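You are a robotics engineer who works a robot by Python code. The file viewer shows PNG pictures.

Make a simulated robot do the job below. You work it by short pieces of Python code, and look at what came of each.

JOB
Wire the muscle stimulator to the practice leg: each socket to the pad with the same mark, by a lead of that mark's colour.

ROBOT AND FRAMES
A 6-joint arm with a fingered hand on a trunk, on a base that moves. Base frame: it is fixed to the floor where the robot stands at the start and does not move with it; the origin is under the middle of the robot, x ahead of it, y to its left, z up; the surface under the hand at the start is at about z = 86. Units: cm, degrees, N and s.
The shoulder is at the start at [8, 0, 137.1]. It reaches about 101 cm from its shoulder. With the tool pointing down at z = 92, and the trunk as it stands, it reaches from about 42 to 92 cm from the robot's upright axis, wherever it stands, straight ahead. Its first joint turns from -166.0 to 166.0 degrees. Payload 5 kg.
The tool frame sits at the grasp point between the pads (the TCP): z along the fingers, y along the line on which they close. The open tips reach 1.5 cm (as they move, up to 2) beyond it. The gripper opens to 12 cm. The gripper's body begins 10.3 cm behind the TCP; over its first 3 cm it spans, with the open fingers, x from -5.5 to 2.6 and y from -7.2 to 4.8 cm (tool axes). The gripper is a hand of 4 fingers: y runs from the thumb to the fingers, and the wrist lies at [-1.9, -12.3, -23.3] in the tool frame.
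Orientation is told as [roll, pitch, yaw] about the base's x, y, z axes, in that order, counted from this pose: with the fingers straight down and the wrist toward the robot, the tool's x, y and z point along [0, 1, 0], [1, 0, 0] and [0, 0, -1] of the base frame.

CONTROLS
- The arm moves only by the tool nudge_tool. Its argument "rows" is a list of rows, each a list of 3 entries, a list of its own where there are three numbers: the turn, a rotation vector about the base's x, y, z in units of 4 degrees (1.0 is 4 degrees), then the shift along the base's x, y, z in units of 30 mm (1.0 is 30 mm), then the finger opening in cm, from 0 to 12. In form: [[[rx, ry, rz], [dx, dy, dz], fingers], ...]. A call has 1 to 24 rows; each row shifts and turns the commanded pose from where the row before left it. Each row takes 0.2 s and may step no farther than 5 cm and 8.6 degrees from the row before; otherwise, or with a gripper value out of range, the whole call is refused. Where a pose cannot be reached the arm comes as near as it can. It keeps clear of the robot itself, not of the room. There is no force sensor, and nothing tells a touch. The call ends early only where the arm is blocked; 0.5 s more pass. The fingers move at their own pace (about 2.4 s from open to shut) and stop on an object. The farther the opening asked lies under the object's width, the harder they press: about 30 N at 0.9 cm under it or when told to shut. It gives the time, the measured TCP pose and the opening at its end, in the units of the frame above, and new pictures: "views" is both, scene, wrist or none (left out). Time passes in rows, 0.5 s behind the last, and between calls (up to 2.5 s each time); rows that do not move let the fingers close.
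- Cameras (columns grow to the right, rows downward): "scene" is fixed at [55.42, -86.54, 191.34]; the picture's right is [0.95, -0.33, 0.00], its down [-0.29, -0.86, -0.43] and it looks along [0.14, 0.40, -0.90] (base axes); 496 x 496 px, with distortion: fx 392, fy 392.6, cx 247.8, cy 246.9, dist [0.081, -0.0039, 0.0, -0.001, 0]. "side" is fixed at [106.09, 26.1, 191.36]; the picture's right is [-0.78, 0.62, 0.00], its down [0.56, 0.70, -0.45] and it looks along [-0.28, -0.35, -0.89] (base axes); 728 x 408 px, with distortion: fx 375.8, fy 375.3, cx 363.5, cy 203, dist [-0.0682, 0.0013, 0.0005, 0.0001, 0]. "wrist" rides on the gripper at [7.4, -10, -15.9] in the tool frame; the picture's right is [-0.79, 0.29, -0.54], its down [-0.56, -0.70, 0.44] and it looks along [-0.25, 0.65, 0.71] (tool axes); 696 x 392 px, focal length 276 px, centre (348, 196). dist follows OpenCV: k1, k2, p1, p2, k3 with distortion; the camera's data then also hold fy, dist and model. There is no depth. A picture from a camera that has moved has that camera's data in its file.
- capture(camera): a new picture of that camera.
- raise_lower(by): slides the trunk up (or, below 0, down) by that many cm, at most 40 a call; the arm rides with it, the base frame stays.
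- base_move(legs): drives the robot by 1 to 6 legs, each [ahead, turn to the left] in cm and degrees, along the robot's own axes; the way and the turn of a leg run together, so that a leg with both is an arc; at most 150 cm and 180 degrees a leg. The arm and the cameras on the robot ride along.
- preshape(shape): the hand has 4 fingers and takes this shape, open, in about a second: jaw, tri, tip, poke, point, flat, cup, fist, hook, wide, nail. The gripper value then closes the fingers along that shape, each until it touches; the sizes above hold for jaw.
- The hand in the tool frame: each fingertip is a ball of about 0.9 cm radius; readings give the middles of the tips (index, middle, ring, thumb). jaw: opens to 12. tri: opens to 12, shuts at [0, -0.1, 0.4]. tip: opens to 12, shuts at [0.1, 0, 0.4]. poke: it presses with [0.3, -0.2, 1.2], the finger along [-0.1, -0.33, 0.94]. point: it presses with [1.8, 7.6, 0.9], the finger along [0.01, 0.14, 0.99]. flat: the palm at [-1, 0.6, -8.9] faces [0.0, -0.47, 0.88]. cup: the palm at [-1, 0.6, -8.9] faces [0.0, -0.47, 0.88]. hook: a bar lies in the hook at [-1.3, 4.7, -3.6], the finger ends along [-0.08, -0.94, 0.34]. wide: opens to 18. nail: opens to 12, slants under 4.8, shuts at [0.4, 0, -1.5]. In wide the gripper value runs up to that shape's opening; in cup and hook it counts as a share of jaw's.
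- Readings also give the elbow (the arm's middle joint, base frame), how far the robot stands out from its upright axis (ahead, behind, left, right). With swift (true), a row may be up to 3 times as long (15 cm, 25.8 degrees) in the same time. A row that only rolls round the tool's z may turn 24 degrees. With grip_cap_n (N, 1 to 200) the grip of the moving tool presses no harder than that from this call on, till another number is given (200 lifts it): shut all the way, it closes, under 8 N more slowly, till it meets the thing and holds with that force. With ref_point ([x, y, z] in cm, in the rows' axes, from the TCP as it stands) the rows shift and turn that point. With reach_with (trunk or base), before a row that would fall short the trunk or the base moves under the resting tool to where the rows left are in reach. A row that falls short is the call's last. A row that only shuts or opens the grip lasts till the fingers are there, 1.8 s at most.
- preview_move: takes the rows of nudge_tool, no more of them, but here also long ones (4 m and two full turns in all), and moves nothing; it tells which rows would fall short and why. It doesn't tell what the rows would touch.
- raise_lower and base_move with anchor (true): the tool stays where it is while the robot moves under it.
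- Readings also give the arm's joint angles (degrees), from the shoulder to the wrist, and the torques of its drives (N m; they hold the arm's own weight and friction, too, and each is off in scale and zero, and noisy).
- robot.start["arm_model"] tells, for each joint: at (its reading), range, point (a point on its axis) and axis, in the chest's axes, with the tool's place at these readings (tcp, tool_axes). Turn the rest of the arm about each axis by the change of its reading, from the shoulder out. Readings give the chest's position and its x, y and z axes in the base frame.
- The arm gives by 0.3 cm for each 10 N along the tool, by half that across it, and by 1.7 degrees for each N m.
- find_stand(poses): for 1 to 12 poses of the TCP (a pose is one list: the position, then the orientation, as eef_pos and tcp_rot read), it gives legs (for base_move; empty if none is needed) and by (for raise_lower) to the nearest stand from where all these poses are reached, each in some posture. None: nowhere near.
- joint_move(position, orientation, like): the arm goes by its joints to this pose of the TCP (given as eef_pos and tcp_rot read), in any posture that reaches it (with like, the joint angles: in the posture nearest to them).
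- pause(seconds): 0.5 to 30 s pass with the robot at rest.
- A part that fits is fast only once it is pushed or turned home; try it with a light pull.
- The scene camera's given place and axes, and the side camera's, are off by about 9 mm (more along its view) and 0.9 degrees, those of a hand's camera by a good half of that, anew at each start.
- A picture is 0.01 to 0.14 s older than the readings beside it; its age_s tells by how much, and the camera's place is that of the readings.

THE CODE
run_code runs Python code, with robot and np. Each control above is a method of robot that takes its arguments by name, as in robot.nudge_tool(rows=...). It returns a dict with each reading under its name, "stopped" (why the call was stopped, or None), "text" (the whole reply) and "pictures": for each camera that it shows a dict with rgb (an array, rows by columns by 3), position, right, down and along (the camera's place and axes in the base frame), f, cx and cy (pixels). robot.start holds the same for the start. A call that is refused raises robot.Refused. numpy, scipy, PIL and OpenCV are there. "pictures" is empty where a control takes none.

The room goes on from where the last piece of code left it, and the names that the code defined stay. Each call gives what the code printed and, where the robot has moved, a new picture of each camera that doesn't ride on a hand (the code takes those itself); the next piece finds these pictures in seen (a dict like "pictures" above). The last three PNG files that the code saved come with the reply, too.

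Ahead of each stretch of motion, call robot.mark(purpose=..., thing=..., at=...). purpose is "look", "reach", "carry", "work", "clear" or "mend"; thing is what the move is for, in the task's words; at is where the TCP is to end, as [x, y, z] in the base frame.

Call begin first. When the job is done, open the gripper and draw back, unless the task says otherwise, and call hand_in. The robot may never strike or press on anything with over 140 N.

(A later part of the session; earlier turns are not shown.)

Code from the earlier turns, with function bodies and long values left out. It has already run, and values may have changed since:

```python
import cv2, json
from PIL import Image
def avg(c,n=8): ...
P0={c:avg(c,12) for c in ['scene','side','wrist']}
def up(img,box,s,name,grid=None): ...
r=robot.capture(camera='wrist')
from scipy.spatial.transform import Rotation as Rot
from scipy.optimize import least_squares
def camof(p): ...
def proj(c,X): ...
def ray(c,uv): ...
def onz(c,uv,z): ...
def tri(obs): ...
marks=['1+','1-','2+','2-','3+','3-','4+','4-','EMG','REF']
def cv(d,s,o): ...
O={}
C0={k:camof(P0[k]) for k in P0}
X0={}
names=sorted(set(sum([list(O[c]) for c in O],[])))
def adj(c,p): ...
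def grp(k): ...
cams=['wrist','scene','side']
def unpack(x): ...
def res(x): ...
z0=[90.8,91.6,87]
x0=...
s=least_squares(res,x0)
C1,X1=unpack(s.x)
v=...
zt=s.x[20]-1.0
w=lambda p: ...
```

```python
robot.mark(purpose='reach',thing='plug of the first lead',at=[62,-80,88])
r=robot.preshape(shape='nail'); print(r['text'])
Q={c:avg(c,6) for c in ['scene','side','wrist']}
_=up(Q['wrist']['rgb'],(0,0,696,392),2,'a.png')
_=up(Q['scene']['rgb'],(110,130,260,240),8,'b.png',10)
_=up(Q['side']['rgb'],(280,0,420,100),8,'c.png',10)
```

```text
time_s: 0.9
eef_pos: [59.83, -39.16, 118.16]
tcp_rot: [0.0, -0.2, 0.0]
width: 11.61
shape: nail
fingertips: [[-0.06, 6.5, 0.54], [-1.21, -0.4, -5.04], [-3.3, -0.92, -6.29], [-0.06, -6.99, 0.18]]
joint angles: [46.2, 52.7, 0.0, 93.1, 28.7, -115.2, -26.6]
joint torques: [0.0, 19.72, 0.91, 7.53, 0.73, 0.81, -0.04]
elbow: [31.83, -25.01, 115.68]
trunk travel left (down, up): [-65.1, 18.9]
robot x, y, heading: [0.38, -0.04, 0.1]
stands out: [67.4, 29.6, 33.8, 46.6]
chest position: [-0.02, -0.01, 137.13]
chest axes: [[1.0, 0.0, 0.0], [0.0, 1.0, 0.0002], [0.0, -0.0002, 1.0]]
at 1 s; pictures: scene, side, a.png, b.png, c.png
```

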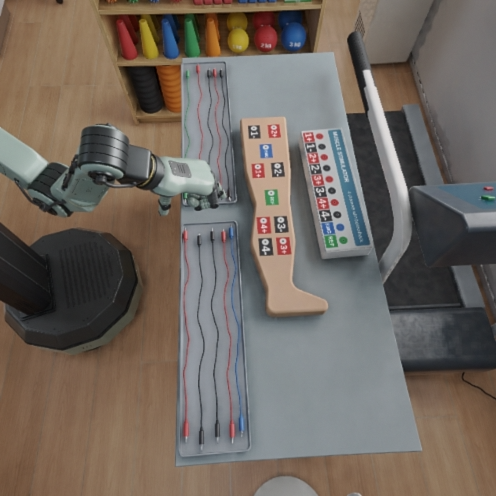

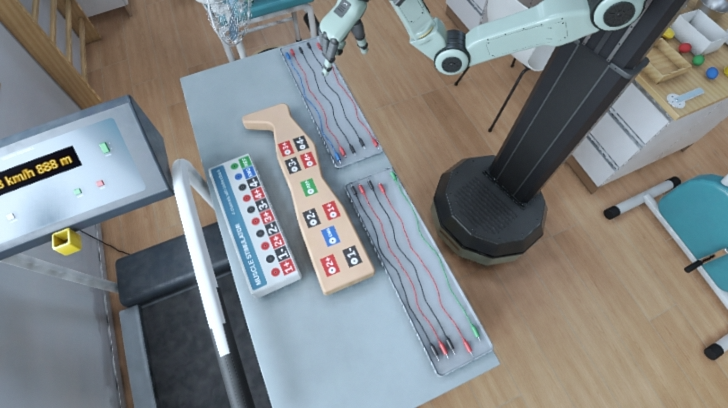

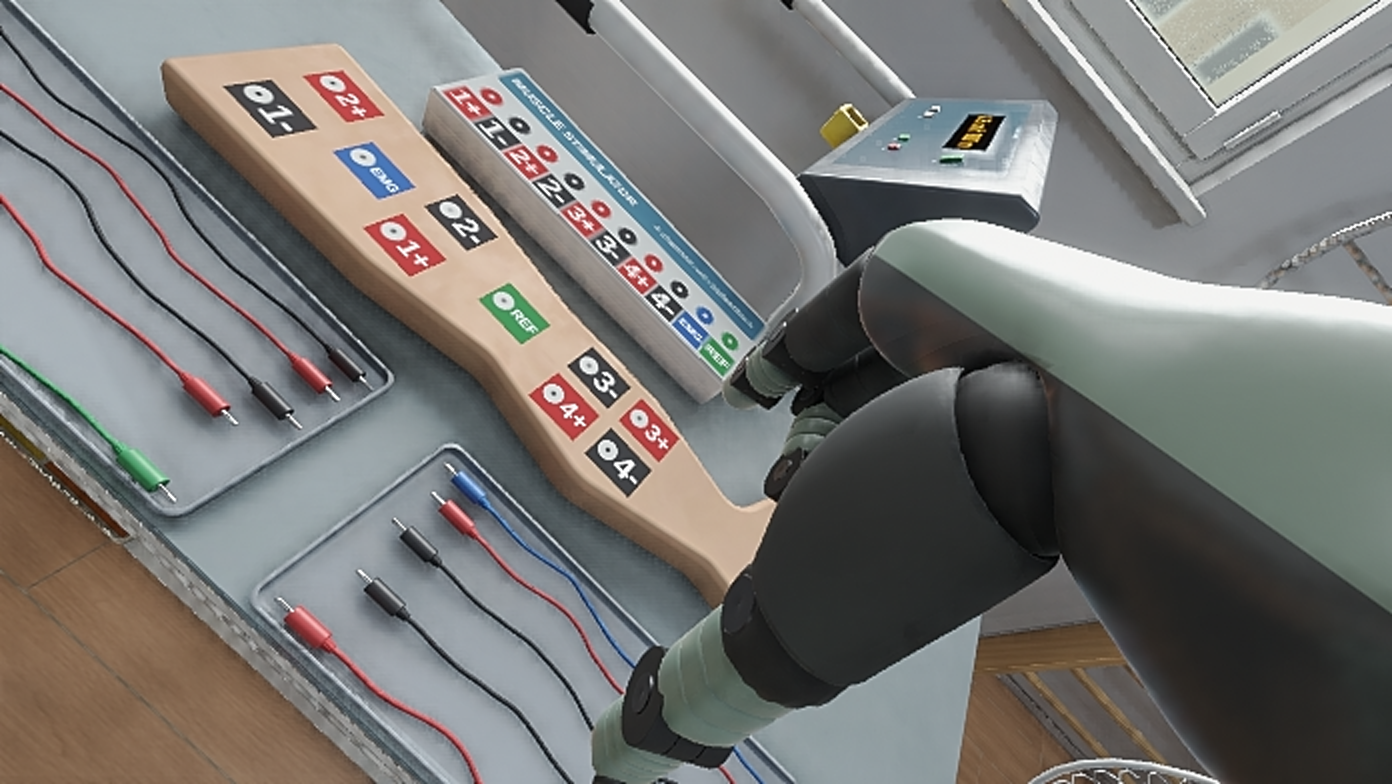

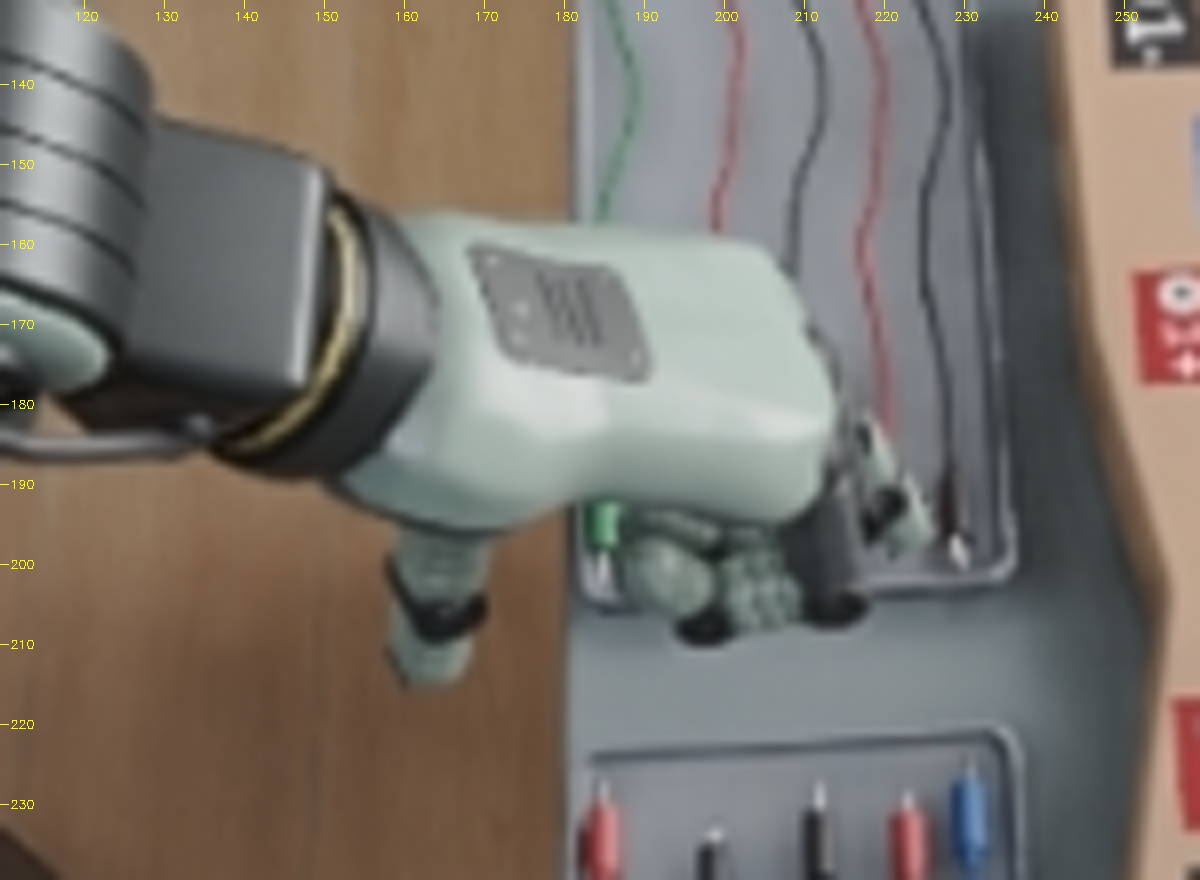

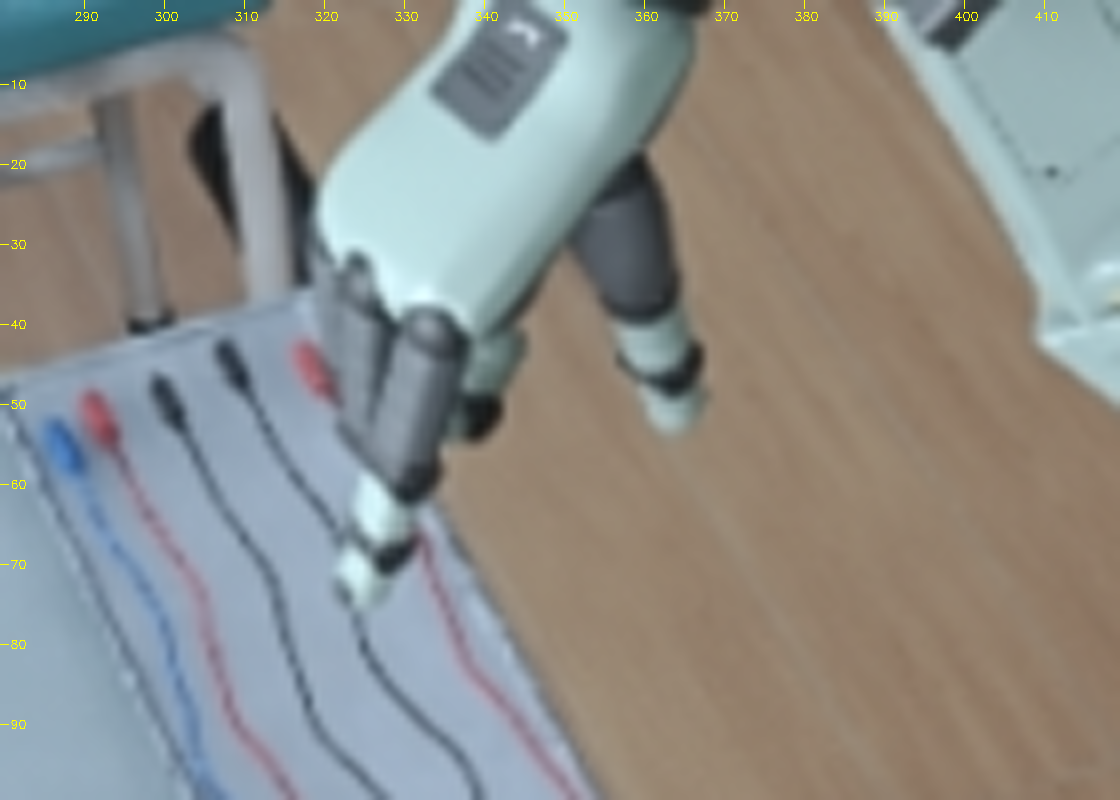

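```python
cs=C1['scene']
def onplane(c,uv,n,p):
    d=ray(c,uv); n=np.array(n,float); return c['t']+d*(((np.array(p)-c['t'])@n)/(d@n))[:,None]
Rt0=np.array([[0,1,0],[1,0,0],[0,0,-1.]]).T
for yy in(-42.5,-43.2):
    print((onplane(cs,[(213.5,205.5),(197,208),(192,201)],[0,1,0],[0,yy,0])-[59.83,-39.16,118.16])@Rt0)
AM=robot.start['arm_model']
idx=[0,1,3,4,5,6]
qa=np.array(AM['at'])[idx]; PT=np.array(AM['point'])[idx]; AX=np.array(AM['axis'])[idx]; AX/=np.linalg.norm(AX,axis=1)[:,None]
RG=np.array(AM['range'])[idx]; T0=np.array(AM['tcp']); RT0=np.array(AM['tool_axes']).T
def rv(a,t):
    K=np.array([[0,-a[2],a[1]],[a[2],0,-a[0]],[-a[1],a[0],0]]); t=np.radians(t); return np.eye(3)+np.sin(t)*K+(1-np.cos(t))*K@K
def fk(q):
    R=np.eye(3);t=np.zeros(3);ps=[];ax=[]
    for i in range(6):
        ps.append(R@PT[i]+t); ax.append(R@AX[i])
        Ri=rv(AX[i],q[i]-qa[i]); t=R@(PT[i]-Ri@PT[i])+t; R=R@Ri
    return R@T0+t,R@RT0,np.array(ps),np.array(ax)
def ik(p,R,q0,it=40):
    q=np.array(q0,float)
    for k in range(it):
        t,Rr,ps,ax=fk(q); e=np.r_[p-t,20*Rot.from_matrix(R@Rr.T).as_rotvec()]
        if np.linalg.norm(e)<.01: break
        J=np.r_[np.cross(ax,t-ps).T,20*ax.T]
        dq=np.degrees(J.T@np.linalg.solve(J@J.T+.5*np.eye(6),e)); m=np.abs(dq).max()
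        q+=dq*min(1,20/m); q[2]=max(q[2],0.5)
    return q,np.linalg.norm(e)
TH=-15.0
Rtab=rv([0,0,1],TH)
def T2B(p): return Rtab@np.array(p,float)
def B2T(p): return np.array(p,float)@Rtab
def pickR(ang,beta=40):
    d=np.array([np.cos(np.radians(ang)),np.sin(np.radians(ang)),0]); D=np.array([0,0,-1.]); b=np.radians(beta)
    z=D*np.cos(b)+d*np.sin(b); x=d*np.cos(b)-D*np.sin(b); return np.c_[x,np.cross(z,x),z]
def insR(ang,al=50):
    h=np.array([np.cos(np.radians(ang)),np.sin(np.radians(ang)),0]); D=np.array([0,0,-1.]); a=np.radians(al)
    z=D*np.cos(a)+h*np.sin(a); x=D*np.sin(a)-h*np.cos(a); return np.c_[x,np.cross(z,x),z]
def solve(stand,p,R,q0=None):
    x,y,hd,z=stand; Rc=rv([0,0,1],hd); pc=Rc.T@(p-np.array([x,y,z])); Rr=Rc.T@R
    if q0 is None: q0=qa.copy(); q0[0]=-np.degrees(np.arctan2(pc[1],pc[0]-8))
    return ik(pc,Rr,q0)
def margin(q,e): return -99 if e>.1 else min((q-RG[:,0]).min(),(RG[:,1]-q).min())
st=[*T2B([20,-8,0])[:2],-15,140]
for k,R in [('L4f',pickR(75)),('L1n',pickR(-105)),('L5n',pickR(-105)),('R5n',pickR(75)),('R1n',pickR(75)),('R1f',pickR(-105)),('R5f',pickR(-105)),('s1+',insR(-15)),('sREF',insR(-15)),('p1-',insR(-15)),('p4-',insR(-15))]:
    q,e=solve(st,X1[k],R); print(k,B2T(X1[k]),q,round(e,2))
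# outlines
for nm,pts,z in [('leg',[(241,119),(244,160),(248,183),(255,204),(252,241),(267,287),(267,309)],X1['p1+'][2]),('trayR',[(180,453),(249.3,447),(236,223),(182,225)],88),('trayL',[(182,202),(236,200),(224.5,62),(182,64)],88)]:
    print(nm,B2T(onz(cs,pts,z)))
```

```text
[[-3.34  3.14 -2.25]
 [-3.34 -0.41 -3.07]
 [-3.34 -1.11 -6.14]]
[[-4.04  3.01 -3.4 ]
 [-4.04 -0.48 -4.2 ]
 [-4.04 -1.17 -7.22]]
L4f [66.21 54.43 87.96] [-60.58  21.59  76.57 -20.93 -49.57  80.92] 0.0
L1n [75.01 -0.44 87.96] [ -22.05   43.63   38.23  -19.33 -131.01 -150.14] 0.0
L5n [61.31 -0.23 87.96] [ -27.97   19.87   79.19  -19.51 -149.21 -150.31] 0.0
R5n [ 61.29 -14.33  87.96] [ 47.37  -9.32 114.81  52.91 -97.75 -22.02] 0.0
R1n [ 75.01 -14.17  87.96] [ 33.11   5.25  99.2   49.49 -86.34 -14.2 ] 0.0
R1f [ 75.08 -66.15  87.96] [ 35.16  54.57  20.5  -47.54 -90.66 164.78] 5.48
R5f [ 61.97 -66.25  87.96] [ 42.09  39.25  46.51 -51.77 -93.27 152.26] 0.0
s1+ [105.31  16.63  92.64] [ -11.47   37.32   57.71   39.19  -47.82 -110.38] 0.0
sREF [106.65 -21.08  92.64] [  22.25   50.18   33.1    59.2   -66.67 -146.91] 0.0
p1- [84.35 21.98 91.82] [-23.97   9.05 100.74  21.77 -54.39 -87.19] 0.0
p4- [ 84.65 -19.9   91.82] [  31.15   13.57   94.62   56.33  -87.63 -130.32] 0.0
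leg [[ 80.53  25.99  91.82]
 [ 80.48   9.19  91.82]
 [ 81.16   0.43  91.82]
 [ 82.76  -7.21  91.82]
 [ 80.99 -19.49  91.82]
 [ 84.06 -33.59  91.82]
 [ 83.53 -39.68  91.82]]
trayR [[ 60.76 -71.07  88.  ]
 [ 76.79 -71.04  88.  ]
 [ 76.78 -11.21  88.  ]
 [ 60.5  -10.94  88.  ]]
trayL [[60.47 -2.8  88.  ]
 [77.22 -3.03 88.  ]
 [76.22 57.18 88.  ]
 [60.5  56.81 88.  ]]
at 1 s; pictures: none, as the robot has not moved
```

```python
SH=np.array([8.,0,0]); WT=(PT[4]-T0)@RT0; LA=AX[5]@RT0
L1=np.linalg.norm(PT[2]-PT[1]); L2=np.linalg.norm(PT[4]-PT[2]); print(WT,LA,L1,L2, np.degrees(np.arccos(AX[3]@AX[5])), np.degrees(np.arccos(AX[3]@(PT[4]-PT[2])/L2)))
def aik(stand,p,R):
    # analytic guess then polish; returns q (wrist branch with q6<0)
    x,y,hd,z=stand; Rc=rv([0,0,1],hd); pc=Rc.T@(p-np.array([x,y,z])); Rr=Rc.T@R
    W=pc+Rr@WT-PT[1]; D=np.linalg.norm(W)
    if D>L1+L2-.02: return None
    az=np.arctan2(W[1],W[0]); el=np.arctan2(np.hypot(*W[:2]),-W[2])
    a1=np.arccos((L1**2+D*D-L2**2)/(2*L1*D)); inner=np.degrees(np.arccos((L1**2+L2**2-D*D)/(2*L1*L2)))
    W0=PT[4]-PT[1]; D0=np.linalg.norm(W0); el0=np.arctan2(np.hypot(*W0[:2]),-W0[2]); a10=np.arccos((L1**2+D0*D0-L2**2)/(2*L1*D0)); in0=np.degrees(np.arccos((L1**2+L2**2-D0*D0)/(2*L1*L2)))
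    q=qa.copy(); q[0]+=-np.degrees(az-np.arctan2(W0[1],W0[0])); q[1]+=np.degrees(el-a1-el0+a10); q[2]+=in0-inner
    R3=rv(AX[0],q[0]-qa[0])@rv(AX[1],q[1]-qa[1])@rv(AX[2],q[2]-qa[2])
    M=R3.T@Rr@RT0.T; l=M@AX[5]; f=AX[3]
    q[4]=-np.degrees(np.arccos(np.clip(l@f,-1,1)))
    l5=rv(AX[4],q[4]-qa[4])@AX[5]
    def ang(a,b,n): a=a-n*(a@n); b=b-n*(b@n); return np.degrees(np.arctan2(np.cross(a,b)@n,a@b))
    q[3]+=ang(l5,l,f)
    M2=(rv(f,q[3]-qa[3])@rv(AX[4],q[4]-qa[4])).T@M
    q[5]+=ang(AX[4],M2@AX[4],AX[5]); q[3]=(q[3]+180)%360-180; q[5]=(q[5]+180)%360-180
    return q
print(aik(st,X1['s1+'],insR(-15)))
def mar(q): return -99 if q is None else min((q-RG[:,0]).min(),(RG[:,1]-q).min())
def hr(u,v,p,R,hd=-15):
    b=T2B([u,v,0]); hs=[h for h in range(112,157,2) if (lambda q:q is not None and mar(q)>3 and q[2]>14)(aik([b[0],b[1],hd,h],p,R))]
    return f'{hs[0]}-{hs[-1]}' if hs else '   -   '
poses=[(k,X1[k],pickR(75,33)) for k in['L1f','L5f','R1n','R5n']]+[(k,X1[k],pickR(-105,33)) for k in['L1n','L5n','R1f','R5f']]+[(k+'/'+str(f),X1[k]+[0,0,2],insR(-15-f,57)) for k in['s1+','sREF'] for f in(0,45,90)]+[(k,X1[k]+[0,0,2],insR(-15,57)) for k in['p2+','p4-']]
print('      ',' '.join(f'{p[0]:>7}' for p in poses))
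for u in(16,22):
    for v in(-25,-15,-5,5,15,25,35):
        print(f'{u},{v:3}',' '.join(hr(u,v,p[1],p[2]) for p in poses))
print(proj(C1['side'],P0['wrist']['position']),proj(C1['scene'],P0['wrist']['position']))
_=up(Q['side']['rgb'],(330,0,480,90),8,'a.png',10)
_=up(P0['scene']['rgb'],(0,0,496,496),2,'b.png',50)
```

```text
[ -1.94 -12.3  -23.3 ] [-0.   0.6  0.8] 40.8977309884057 34.20787190106979 115.16679381469363 6.493151178293786
[ -11.46   37.31   57.71   39.2   -47.81 -110.38]
           L1f     L5f     R1n     R5n     L1n     L5n     R1f     R5f   s1+/0  s1+/45  s1+/90  sREF/0 sREF/45 sREF/90     p2+     p4-
16,-25 112-122 112-138 114-156 126-156    -       -    134-136 142-152 112-136    -       -    112-146 112-152 112-122 112-152 112-156
16,-15 112-144 112-152 114-156 122-156    -    154-154 120-122 132-148 112-144 112-136    -    112-142 112-152 112-132 112-156 112-156
16, -5 112-154 112-156 116-156 126-156    -       -       -    118-136 112-148 112-146    -    112-134 112-150 112-134 112-156 112-156
16,  5 112-156 112-156 118-156 130-156    -       -       -       -    112-150 112-150    -    112-114 112-146 112-134 112-156 112-152
16, 15 112-156 112-156 116-152 132-156    -       -       -       -    112-148 112-154 112-130    -    112-138 112-128 112-156 112-144
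16, 25 112-156 118-156 112-142 130-152    -       -       -       -    112-144 112-154 112-136    -    112-122    -    112-156 112-132
16, 35 112-156 124-156 112-116 122-136 138-138 148-152    -       -    112-136 112-152 112-138    -       -       -    112-156    -   
22,-25 112-132 112-142 116-156 132-156    -       -    140-144 144-156 112-148 112-134    -    112-154 112-156 112-140 112-156 112-156
22,-15 112-148 112-156 118-156 128-156    -       -    128-136 134-154 112-152 112-146    -    112-152 112-156 112-144 112-156 112-156
22, -5 112-156 112-156 122-156 130-156    -       -    112-118 122-144 112-156 112-154 112-116 112-146 112-156 112-146 112-156 112-156
22,  5 112-156 112-156 124-156 136-156 154-154    -       -    112-126 112-156 112-156 112-136 112-136 112-154 112-146 112-156 112-154
22, 15 112-156 116-156 124-156 138-156 154-154    -       -       -    112-154 112-156 112-144    -    112-148 112-142 112-156 112-148
22, 25 114-156 128-156 120-146 136-154    -       -       -       -    112-152 112-156 112-148    -    112-138 112-134 112-156 112-138
22, 35 116-156 132-156 112-128 130-140 144-144 148-156    -       -    112-146 112-156 112-148    -       -    112-116 112-156    -   
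[[393.64   9.59]] [[123.34 138.74]]
at 1 s; pictures: a.png, b.png
```

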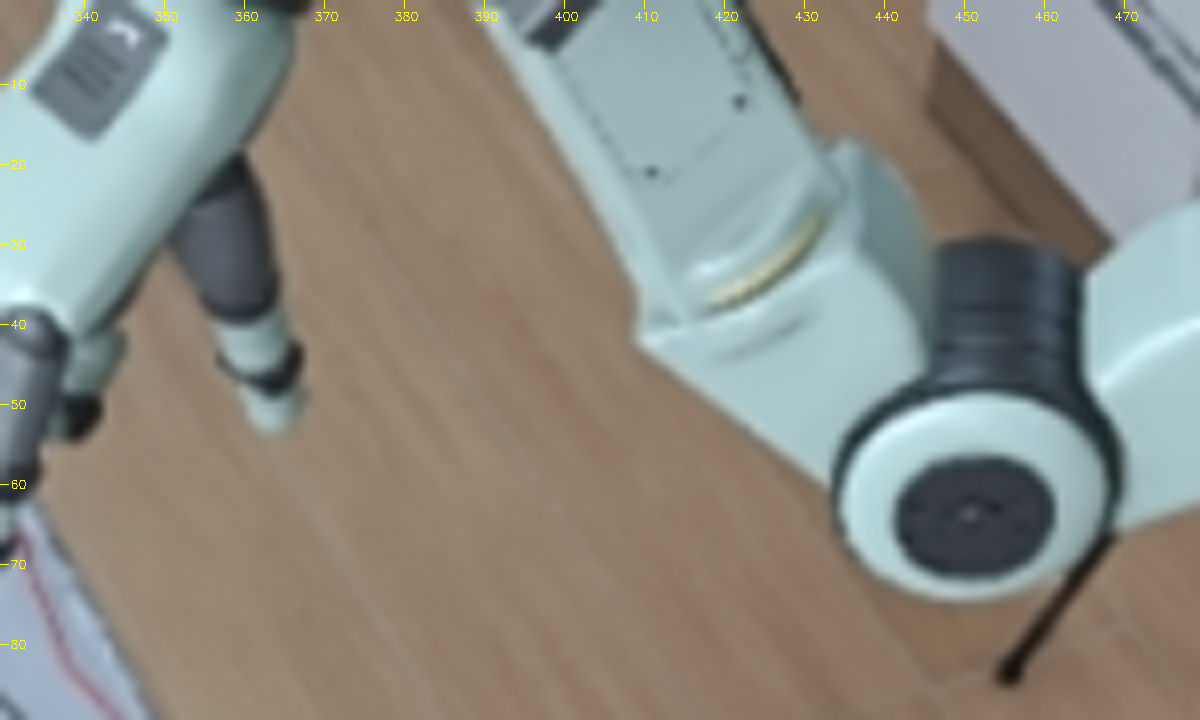

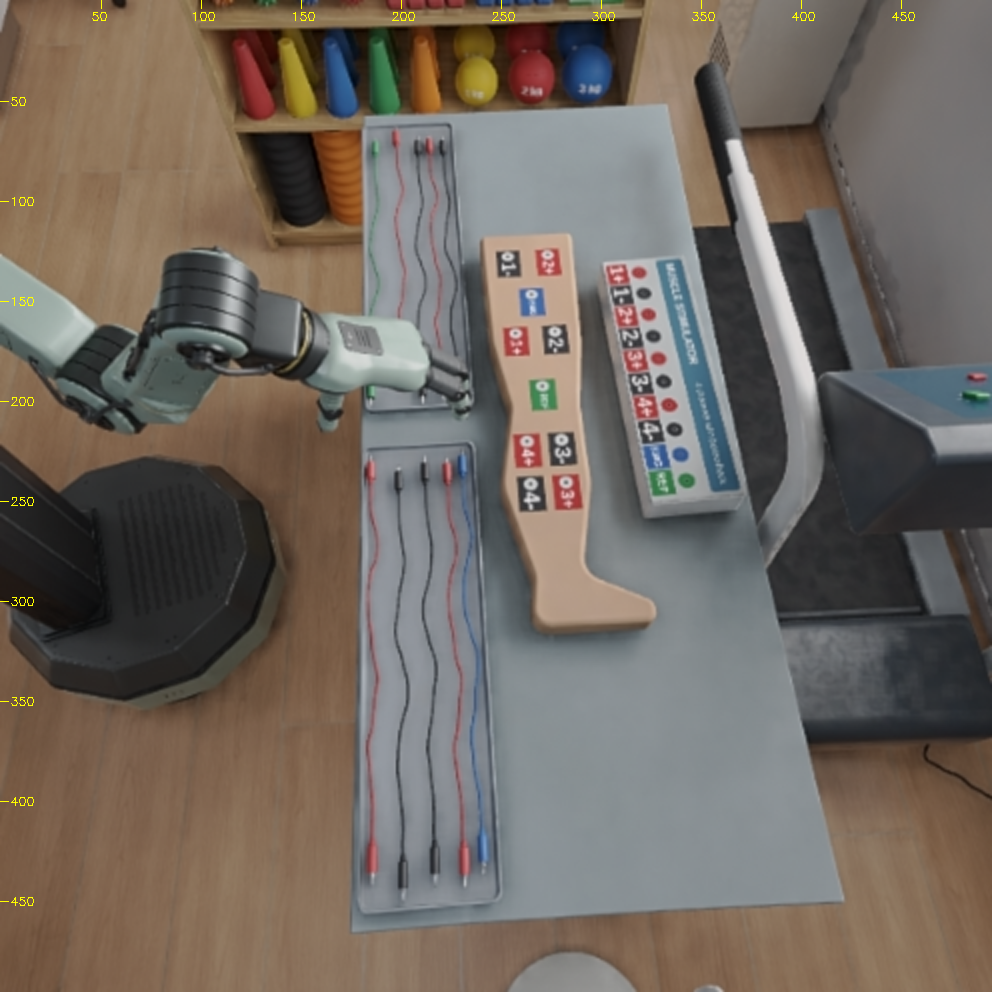

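```python
def Rfrom(d,y,al,sg):
    # tool axes such that the pin direction d is (sg sin al,0,cos al) in the tool and y is the closing line
    d=np.array(d,float)/np.linalg.norm(d); y=np.array(y,float); y=y-d*(y@d); y/=np.linalg.norm(y)
    dt=np.array([sg*np.sin(np.radians(al)),0,np.cos(np.radians(al))]); yt=np.array([0,1.,0])
    return np.c_[d,y,np.cross(d,y)]@np.c_[dt,yt,np.cross(dt,yt)].T
def hv(a): return T2B([np.cos(np.radians(a)),np.sin(np.radians(a)),0])   # table angle
DN=np.array([0,0,-1.]); AL={1:57,-1:35}
def PK(sg): return Rfrom(hv(90*sg),hv(0),AL[sg],sg)
def IN(sg,ya): return Rfrom(DN,hv(ya),AL[sg],sg)
poses=[(k,X1[k],PK(1)) for k in['L1f','L5f','R1n','R4n','R5n']]+[(k,X1[k],PK(-1)) for k in['L1n','L5n','R1f','R5f']]
poses+=[(k+str(f),X1[k]+[0,0,5],IN(1,f)) for k in['s3+','sEMG','p2+','pREF'] for f in(90,45)]+[(k+str(f),X1[k]+[0,0,5],IN(-1,f)) for k in['s1+','s2-','sREF','p3+','p4+','pEMG'] for f in(-90,-45)]
for dist,turn in[(21,-15),(20,-25),(18,-30)]:
    ch=dist*np.sinc(np.radians(turn)/2/np.pi); b=ch*np.array([np.cos(np.radians(turn/2)),np.sin(np.radians(turn/2))])
    print(dist,turn,B2T([*b,0]))
    for nm,p,R in poses:
        q=aik([b[0],b[1],turn,137.1],p,R); print('   ',nm,None if q is None else q.round(0),round(mar(q)))
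```

```text
21 -15 [20.76  2.73  0.  ]
    L1f [-46.  16.  93.  -8. -62.  58.] 53
    L5f [-59.   6. 107. -18. -68.  70.] 40
    R1n [ 43.  13.  97.  47. -95. -20.] 20
    R4n [  54.    6.  106.   50. -105.  -26.] 10
    R5n [  57.    1.  112.   51. -108.  -27.] 7
    L1n [-24.  -1. 108. -58. -82.  -2.] 33
    L5n [-36. -17. 124. -62. -92.   6.] 23
    R1f [ 56.  36.  54.  16. -29. -86.] 52
    R5f [ 68.  25.  73.  28. -40. -99.] 71
    s3+90 [  15.   36.   70.   53.  -69. -128.] 44
    s3+45 [ -2.  28.  84.  -6. -48. -63.] 63
    sEMG90 [  28.   49.   46.   62.  -74. -146.] 26
    sEMG45 [ 15.  32.  77.  15. -46. -85.] 69
    p2+90 [  -9.   13.  106.   33.  -63. -101.] 41
    p2+45 [-30.  16. 101. -34. -62. -35.] 46
    pREF90 [  24.   13.  106.   56.  -84. -123.] 31
    pREF45 [  3.   3. 118.  -0. -57. -68.] 29
    s1+-90 [-23.  48.  53. -47. -87. 121.] 28
    s1+-45 [-12.  34.  80. -16. -67.  69.] 48
    s2--90 [-12.  42.  66. -44. -84. 110.] 31
    s2--45 [  1.  33.  82.  -6. -66.  56.] 49
    sREF-90 [ 10.  42.  64. -33. -70.  93.] 45
    sREF-45 [ 24.  42.  64.  14. -59.  31.] 56
    p3+-90 [ 13.  18. 104. -29. -82.  82.] 33
    p3+-45 [ 31.  20. 102.  18. -76.  29.] 39
    p4+-90 [  5.  11. 115. -34. -89.  86.] 26
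    p4+-45 [ 26.  10. 116.  14. -79.  35.] 31
    pEMG-90 [ -28.   22.   99.  -50. -103.  110.] 12
    pEMG-45 [-13.  10. 116. -16. -80.  66.] 31
20 -25 [19.82  0.87  0.  ]
    L1f [-58.  20.  87. -10. -60.  60.] 55
    L5f [-70.  10. 101. -19. -67.  71.] 46
    R1n [ 29.  11. 100.  46. -93. -17.] 22
    R4n [  40.    4.  109.   49. -102.  -23.] 13
    R5n [  43.   -2.  115.   50. -105.  -24.] 10
    L1n [-37.   3. 104. -59. -85.   1.] 30
    L5n [-51. -13. 120. -63. -96.   7.] 19
    R1f [ 44.  32.  61.  11. -31. -79.] 59
    R5f [ 55.  21.  79.  24. -41. -94.] 68
    s3+90 [   1.   36.   69.   52.  -66. -126.] 46
    s3+45 [-15.  30.  81. -10. -47. -59.] 66
    sEMG90 [  15.   47.   48.   61.  -72. -143.] 29
    sEMG45 [  2.  32.  77.  11. -45. -80.] 70
    p2+90 [-23.  15. 103.  30. -60. -98.] 44
    p2+45 [-43.  19.  96. -37. -62. -32.] 51
    pREF90 [  10.   13.  106.   54.  -81. -120.] 34
    pREF45 [-12.   5. 116.  -6. -57. -63.] 31
    s1+-90 [-35.  53.  42. -48. -85. 127.] 30
    s1+-45 [-25.  36.  75. -18. -66.  72.] 49
    s2--90 [-25.  45.  60. -45. -83. 114.] 32
    s2--45 [-13.  34.  79.  -9. -65.  60.] 50
    sREF-90 [ -3.  43.  62. -35. -70.  96.] 45
    sREF-45 [ 11.  42.  65.  11. -59.  35.] 56
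    p3+-90 [ -1.  19. 104. -32. -84.  86.] 31
    p3+-45 [ 16.  19. 103.  15. -75.  33.] 40
    p4+-90 [-10.  12. 114. -37. -91.  89.] 24
    p4+-45 [ 11.  10. 117.  10. -78.  39.] 30
    pEMG-90 [ -41.   25.   94.  -51. -104.  113.] 11
    pEMG-45 [-27.  13. 113. -19. -80.  70.] 34
18 -30 [17.8 -0.   0. ]
    L1f [-62.  24.  81. -10. -58.  60.] 57
    L5f [-73.  14.  96. -18. -65.  70.] 50
    R1n [ 20.  12.  98.  45. -91. -15.] 24
    R4n [ 31.   4. 109.  48. -99. -20.] 16
    R5n [  34.   -1.  115.   49. -102.  -21.] 13
    L1n [-43.   6. 100. -60. -85.   2.] 30
    L5n [-55.  -9. 117. -63. -96.   6.] 19
    R1f [ 36.  33.  61.   6. -31. -74.] 59
    R5f [ 47.  21.  80.  21. -41. -90.] 67
    s3+90 [  -5.   39.   64.   52.  -63. -127.] 45
    s3+45 [-21.  33.  75. -12. -45. -56.] 70
    sEMG90 [   8.   51.   41.   61.  -69. -145.] 27
    sEMG45 [ -5.  35.  72.   9. -43. -78.] 70
    p2+90 [-29.  18.  98.  30. -58. -98.] 49
    p2+45 [-48.  23.  90. -38. -60. -30.] 55
    pREF90 [   2.   15.  103.   52.  -78. -120.] 37
    pREF45 [-19.   8. 113.  -8. -57. -61.] 34
    s1+-90 [-41.  65.  18. -50. -77. 137.] 16
    s1+-45 [-31.  40.  68. -20. -63.  74.] 52
    s2--90 [-31.  50.  49. -46. -80. 118.] 35
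    s2--45 [-19.  38.  73. -10. -62.  62.] 53
    sREF-90 [ -9.  47.  55. -36. -68.  99.] 47
    sREF-45 [  4.  45.  60.  10. -56.  37.] 58
    p3+-90 [ -9.  21. 100. -33. -84.  88.] 31
    p3+-45 [  9.  21. 101.  13. -74.  35.] 41
    p4+-90 [-17.  15. 110. -38. -91.  92.] 24
    p4+-45 [  3.  12. 114.   8. -77.  41.] 33
    pEMG-90 [ -46.   29.   88.  -50. -102.  115.] 13
    pEMG-45 [-33.  16. 108. -20. -79.  71.] 36
at 1 s; pictures: none, as the robot has not moved
```

```python
robot.mark(purpose='reach',thing='far plug of a red lead',at=[78,35.4,88])
r=robot.base_move(legs=[[20,-20]]); print(r['text'])
r=robot.preshape(shape='tip'); print(r['text'])
V1={c:avg(c,6) for c in ['scene','side','wrist']}; r1=r
_=up(V1['wrist']['rgb'],(0,0,696,392),2,'a.png')
```

```text
time_s: 3.2
eef_pos: [62.19, -60.84, 118.22]
tcp_rot: [-0.1, 0.0, -20.2]
width: 11.61
shape: nail
fingertips: [[-0.06, 6.5, 0.54], [-1.19, -0.34, -5.59], [-3.3, -0.86, -6.48], [-0.06, -6.99, 0.18]]
joint angles: [46.2, 52.8, 0.0, 93.0, 28.7, -115.2, -26.6]
joint torques: [0.07, 19.98, 1.12, 7.95, 0.75, 0.81, -0.02]
elbow: [41.04, -38.18, 115.85]
trunk travel left (down, up): [-65.1, 18.9]
robot x, y, heading: [19.23, -3.53, -20.2]
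stands out: [67.4, 29.6, 33.8, 46.6]
chest position: [19.53, -3.41, 137.11]
chest axes: [[0.9385, -0.3454, 0.0005], [0.3454, 0.9385, 0.0], [-0.0004, 0.0002, 1.0]]
time_s: 4.1
eef_pos: [62.23, -60.89, 118.18]
tcp_rot: [-0.1, 0.0, -20.2]
width: 11.61
shape: tip
fingertips: [[-0.06, 6.5, 0.54], [-1.19, -0.34, -5.59], [-3.3, -0.86, -6.48], [-0.06, -6.99, 0.18]]
joint angles: [46.2, 52.8, 0.0, 93.0, 28.7, -115.2, -26.6]
joint torques: [-0.06, 19.88, 1.13, 7.76, 0.71, 0.78, -0.01]
elbow: [41.04, -38.18, 115.85]
trunk travel left (down, up): [-65.1, 18.9]
robot x, y, heading: [19.23, -3.53, -20.2]
stands out: [67.4, 29.6, 33.8, 46.6]
chest position: [19.57, -3.48, 137.12]
chest axes: [[0.9384, -0.3454, -0.0001], [0.3454, 0.9384, 0.0002], [0.0, -0.0002, 1.0]]
at 4 s; pictures: scene, side, a.png
```

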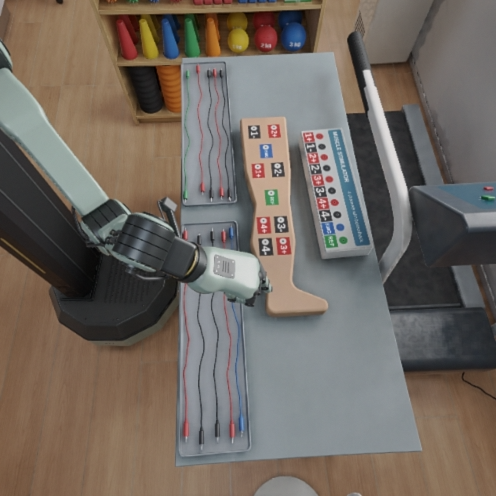

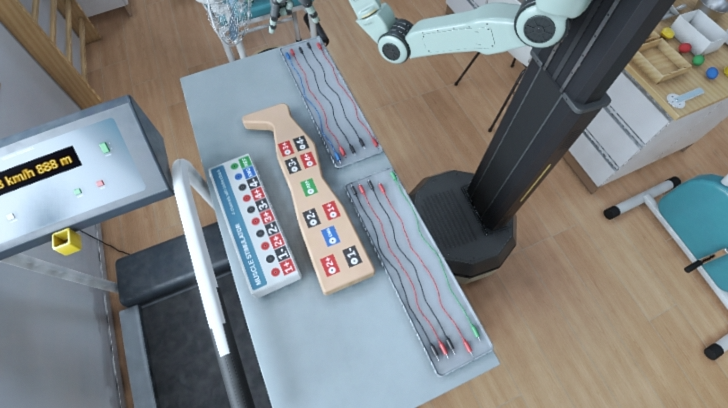

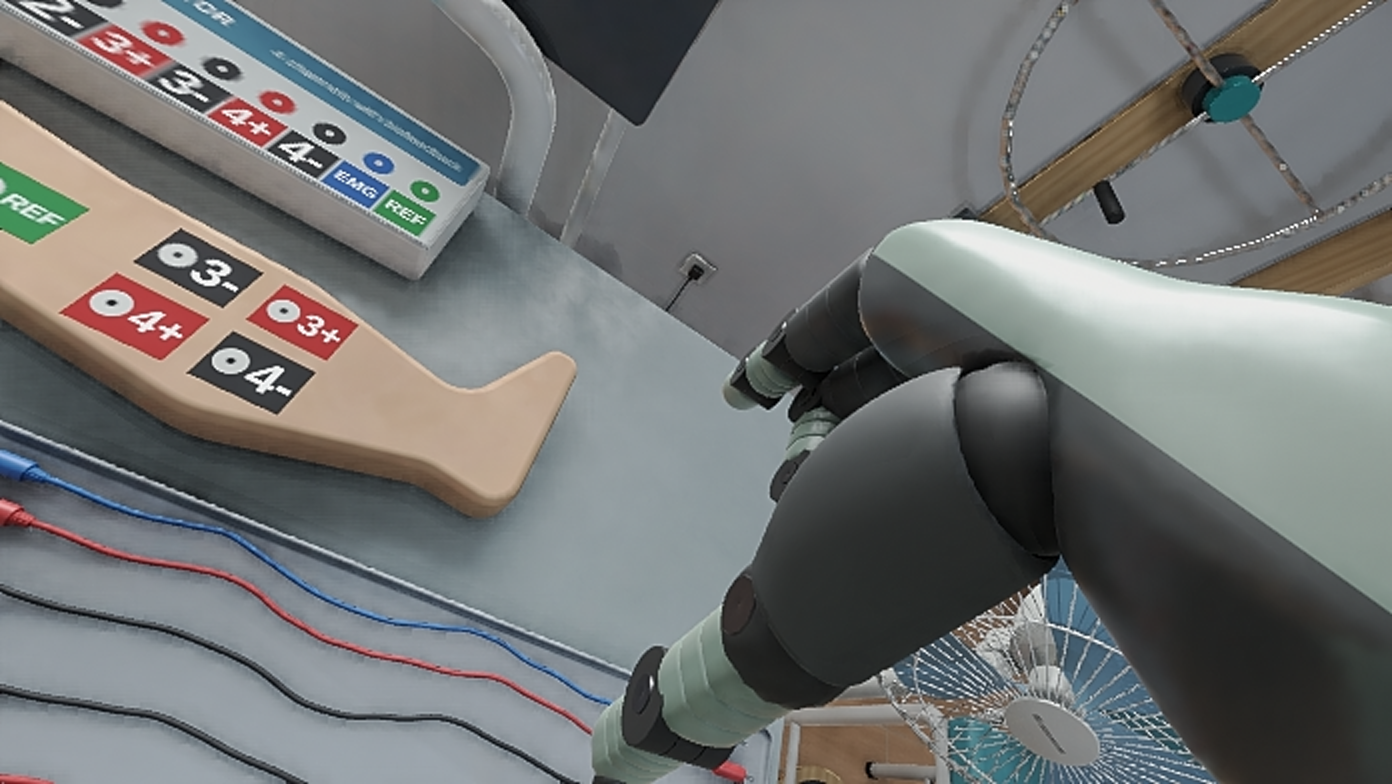

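```python
_=up(V1['scene']['rgb'],(140,180,290,320),8,'a.png',10)
_=up(V1['side']['rgb'],(260,0,340,60),10,'b.png',10)
print(proj(C1['scene'],V1['wrist']['position']))
print({k:v for k,v in V1['wrist'].items() if k not in('rgb','f32')})
def Rof(r): return Rot.from_euler('xyz',r['tcp_rot'],degrees=True).as_matrix()@Rt0
for p,r in[(P0['wrist'],robot.start),(V1['wrist'],r1)]:
    c=camof(p); R=Rof(r); print((c['t']-r['eef_pos'])@R); print((R.T@c['R']).round(4).tolist())
print(robot.capture(camera='wrist').keys())
```

```text
[[177.29 213.54]]
{'position': array([ 55.15, -50.53, 134.16]), 'right': array([-0.  , -0.84,  0.54]), 'down': array([-0.85, -0.28, -0.44]), 'along': array([ 0.53, -0.46, -0.71]), 'f': 276.4, 'cx': 348.0, 'cy': 196.0, 'age_s': 0.023}
[  7.32 -10.01 -15.94]
[[-0.788, -0.5612, -0.2532], [0.2893, -0.7006, 0.6523], [-0.5434, 0.4408, 0.7144]]
[  7.25 -10.22 -15.99]
[[-0.7905, -0.5588, -0.2506], [0.2878, -0.7002, 0.6534], [-0.5406, 0.4444, 0.7143]]
dict_keys(['stopped', 'text', 'taken', 'pictures'])
at 4 s; pictures: a.png, b.png
```

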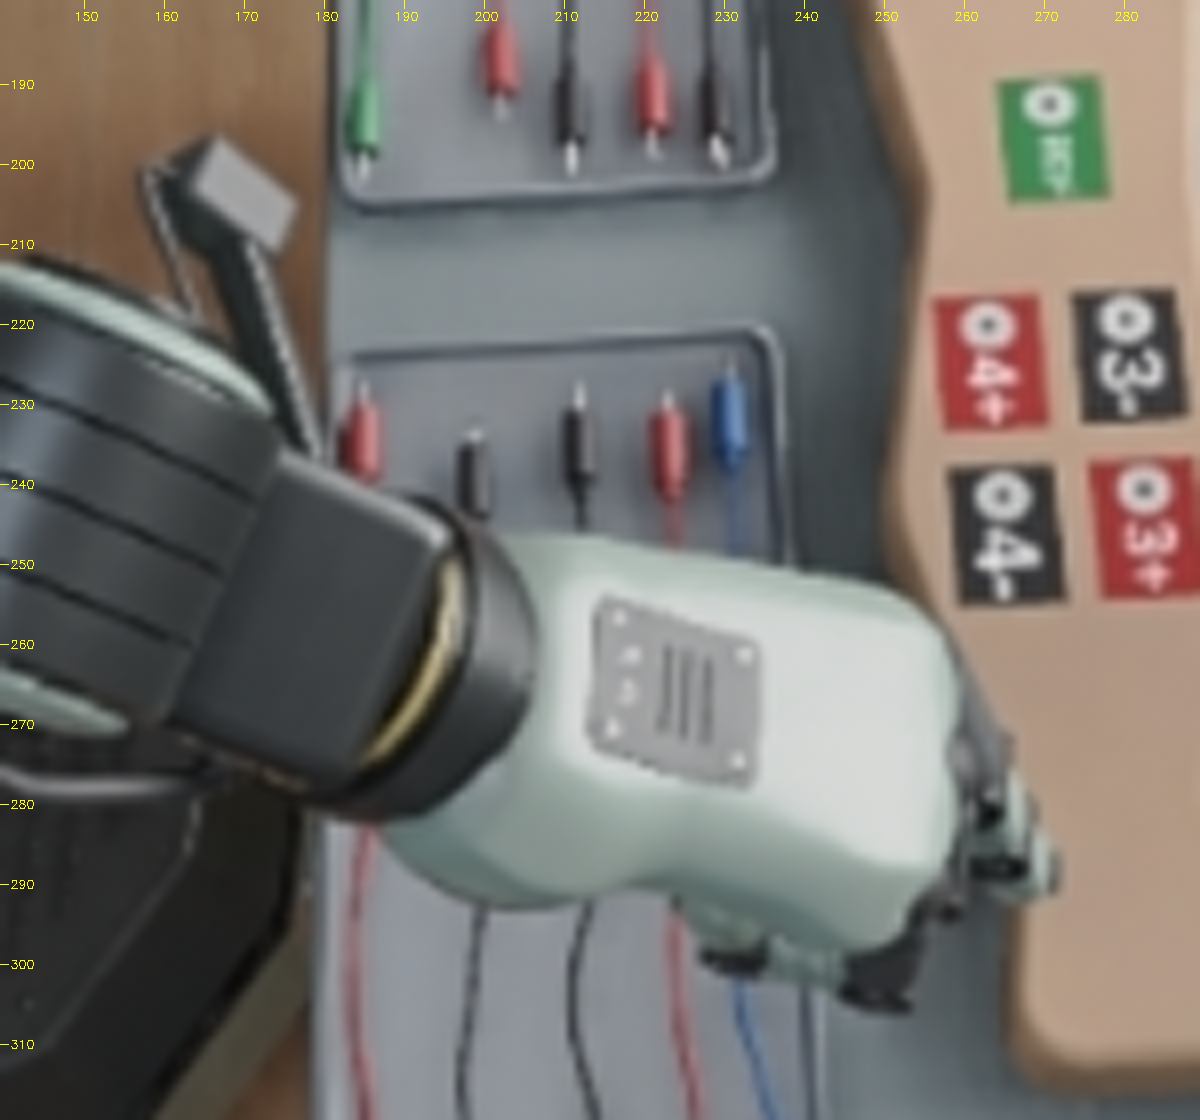

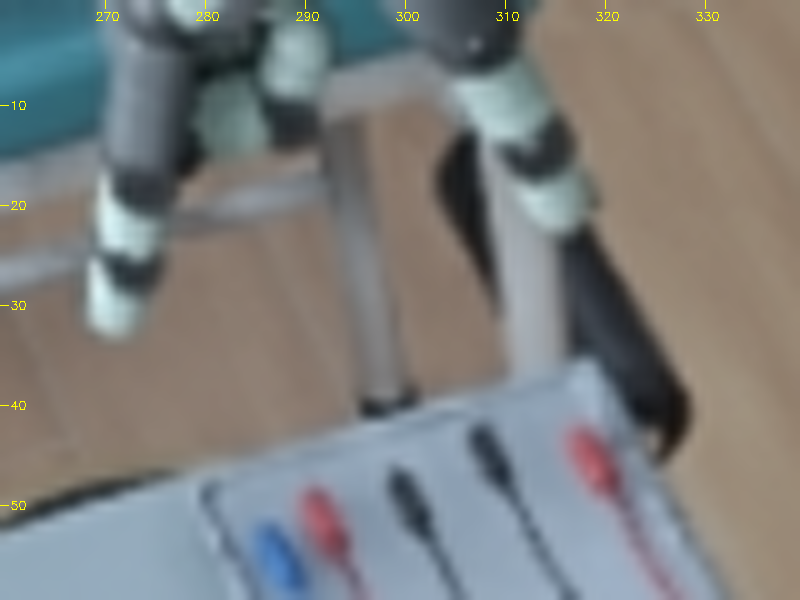

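```python
from scipy.spatial.transform import Slerp
from scipy.ndimage import gaussian_filter1d
STAND=[19.55,-3.45,-20.2,137.12]
S=dict(r=r1,p=np.array(r1['eef_pos']),R=Rof(r1),w=12.0)   # last reply, commanded pose, commanded opening
LOG=[]
def plan(wps,v=4.0,w=7.5,ramp=2.0,sm=0.7):
    # wps: list of (p,R,opening[,speed factor]); returns poses per row
    ps=[S['p']]+[np.array(a[0],float) for a in wps]; Rs=[S['R']]+[a[1] for a in wps]; ws=[S['w']]+[a[2] for a in wps]
    T=[0]
    for i in range(len(wps)):
        k=wps[i][3] if len(wps[i])>3 else 1
        T.append(T[-1]+max(np.linalg.norm(ps[i+1]-ps[i])/v/k,np.degrees(Rot.from_matrix(Rs[i+1]@Rs[i].T).magnitude())/w/k,1e-3))
    T=np.array(T); n=max(1,int(np.ceil(T[-1]+ramp-1e-6)))
    M=20; tt=np.arange(n*M+1)/M; rp=max(min(n-T[-1],n/2),1e-3)
    vel=np.clip(np.minimum(tt,n-tt)/rp,0,1)+1e-9; s=np.r_[0,np.cumsum((vel[1:]+vel[:-1])/2)]; s=np.clip(s/s[-1]*T[-1],0,T[-1])
    P_=np.array([np.interp(s,T,np.array(ps)[:,j]) for j in range(3)]).T
    q=Slerp(T,Rot.from_matrix(np.array(Rs)))(s).as_quat()
    for i in range(1,len(q)):
        if q[i]@q[i-1]<0: q[i]*=-1
    def smooth(A):
        if sm<=0 or len(wps)<2: return A
        k=min(len(A)-1,int(4*sm*M)); B=np.r_[2*A[0]-A[k:0:-1],A,2*A[-1]-A[-2:-k-2:-1]]
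        return gaussian_filter1d(B,sm*M,axis=0,mode='nearest')[k:k+len(A)]
    P_=smooth(P_); q=smooth(q); W=np.interp(s,T,ws)
    out=[(P_[i*M],Rot.from_quat(q[i*M]).as_matrix(),float(W[i*M])) for i in range(1,n+1)]
    out[-1]=(ps[-1],Rs[-1],float(ws[-1])); return out
def rowsof(seq):
    p,R=S['p'],S['R']; rows=[]
    for a,b,w in seq:
        rows.append([(np.degrees(Rot.from_matrix(b@R.T).as_rotvec())/4).tolist(),((a-p)/3).tolist(),round(float(w),2)]); p,R=a,b
    return rows
def check(seq):
    qs=[aik(STAND,a,b) for a,b,w in seq]
    if any(q is None for q in qs): return 'UNREACHABLE',[i for i,q in enumerate(qs) if q is None]
    qs=np.array(qs); return len(seq),'margin',round(min(mar(q) for q in qs),1),'min|q6|',round(np.abs(qs[:,4]).min()),'maxstep',round(np.abs(np.diff(qs,axis=0)).max()) if len(qs)>1 else 0
def run(seq,quiet=False,**kw):
    for i in range(0,len(seq),24):
        part=seq[i:i+24]; r=robot.nudge_tool(rows=rowsof(part),**kw)
        S.update(r=r,p=np.array(part[-1][0]),R=part[-1][1],w=part[-1][2]); LOG.append((S['p'].copy(),S['R'].copy(),r))
        e=np.array(r['eef_pos'])-S['p']; er=np.degrees(Rot.from_matrix(Rof(r)@S['R'].T).as_rotvec())
        if not quiet: print('t',r['time_s'],'tab',B2T(r['eef_pos']),'err',B2T(e),B2T(er),'w',r['width'],'tips',r['fingertips'][0],r['fingertips'][3],'stopped',r['stopped'])
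        if r['stopped']: print(r['text']); raise RuntimeError('stopped')
    return r
VIEWS=[]
def look(n=5,tag=''):
    p=avg('wrist',n); p['r']=S['r']; p['cmd']=(S['p'].copy(),S['R'].copy()); p['tag']=tag; VIEWS.append(p); return p
PIN=np.array([0.05,0,0.4])
hov=X1['L4f']-PK(1)@PIN+[0,0,5]
mid=T2B([70,0,106])
seq=plan([(mid,PK(1),2.4)],v=4.2); print(check(seq)); print(robot.preview_move(rows=rowsof(seq))['text'])
run(seq); print(S['r']['text'])
p=look(); _=up(p['rgb'],(0,0,696,392),2,'a.png')
```

```text
(13, 'margin', np.float64(-8.2), 'min|q6|', 112, 'maxstep', 5)
would fall short: row 1, 2, 3, 4, 5, 6, 7, 8, 9, 10, 11, 12 (row 1: joint 5 at its end (1 is at the shoulder); short by 0.5 cm and 0.0 degrees; another posture of the arm reaches the last pose; with reach_with the robot looks for a place from which the rows are in reach)
fingertips at the last pose, as now bent (base frame): [[73.8, -19.6, 105.7], [66.1, -22.0, 110.1], [65.0, -24.0, 109.7], [60.8, -16.2, 105.9]]
t 4.8 tab [ 75.83 -42.44 118.  ] err [  5.83 -42.44  12.  ] [-33.08   1.5   -5.05] w 11.04 tips [-0.06, 6.5, 0.54] [0.04, -6.87, 0.25] stopped None
time_s: 4.8
eef_pos: [62.26, -60.62, 118.0]
tcp_rot: [-0.1, 0.0, -20.2]
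width: 11.04
shape: tip
fingertips: [[-0.06, 6.5, 0.54], [-1.19, -0.34, -5.59], [-3.3, -0.86, -6.48], [0.04, -6.87, 0.25]]
joint angles: [45.9, 52.3, 0.0, 93.8, 28.6, -115.3, -26.4]
joint torques: [-0.07, 19.64, 1.06, 7.48, 0.72, 0.71, 0.0]
elbow: [40.97, -37.65, 115.23]
out of reach, approached as far as the arm can: row 1 (row 1: joint 5 at its end (1 is at the shoulder); short by 0.5 cm and 0.0 degrees)
joints allow a turn about the tool's z of: [40.0, 0.0]
trunk travel left (down, up): [-65.1, 18.9]
robot x, y, heading: [19.23, -3.53, -20.2]
stands out: [67.4, 29.6, 33.8, 46.2]
chest position: [19.58, -3.45, 137.13]
chest axes: [[0.9385, -0.3454, -0.0001], [0.3454, 0.9385, 0.0], [0.0, -0.0001, 1.0]]
at 6 s; pictures: scene, side, a.png
```

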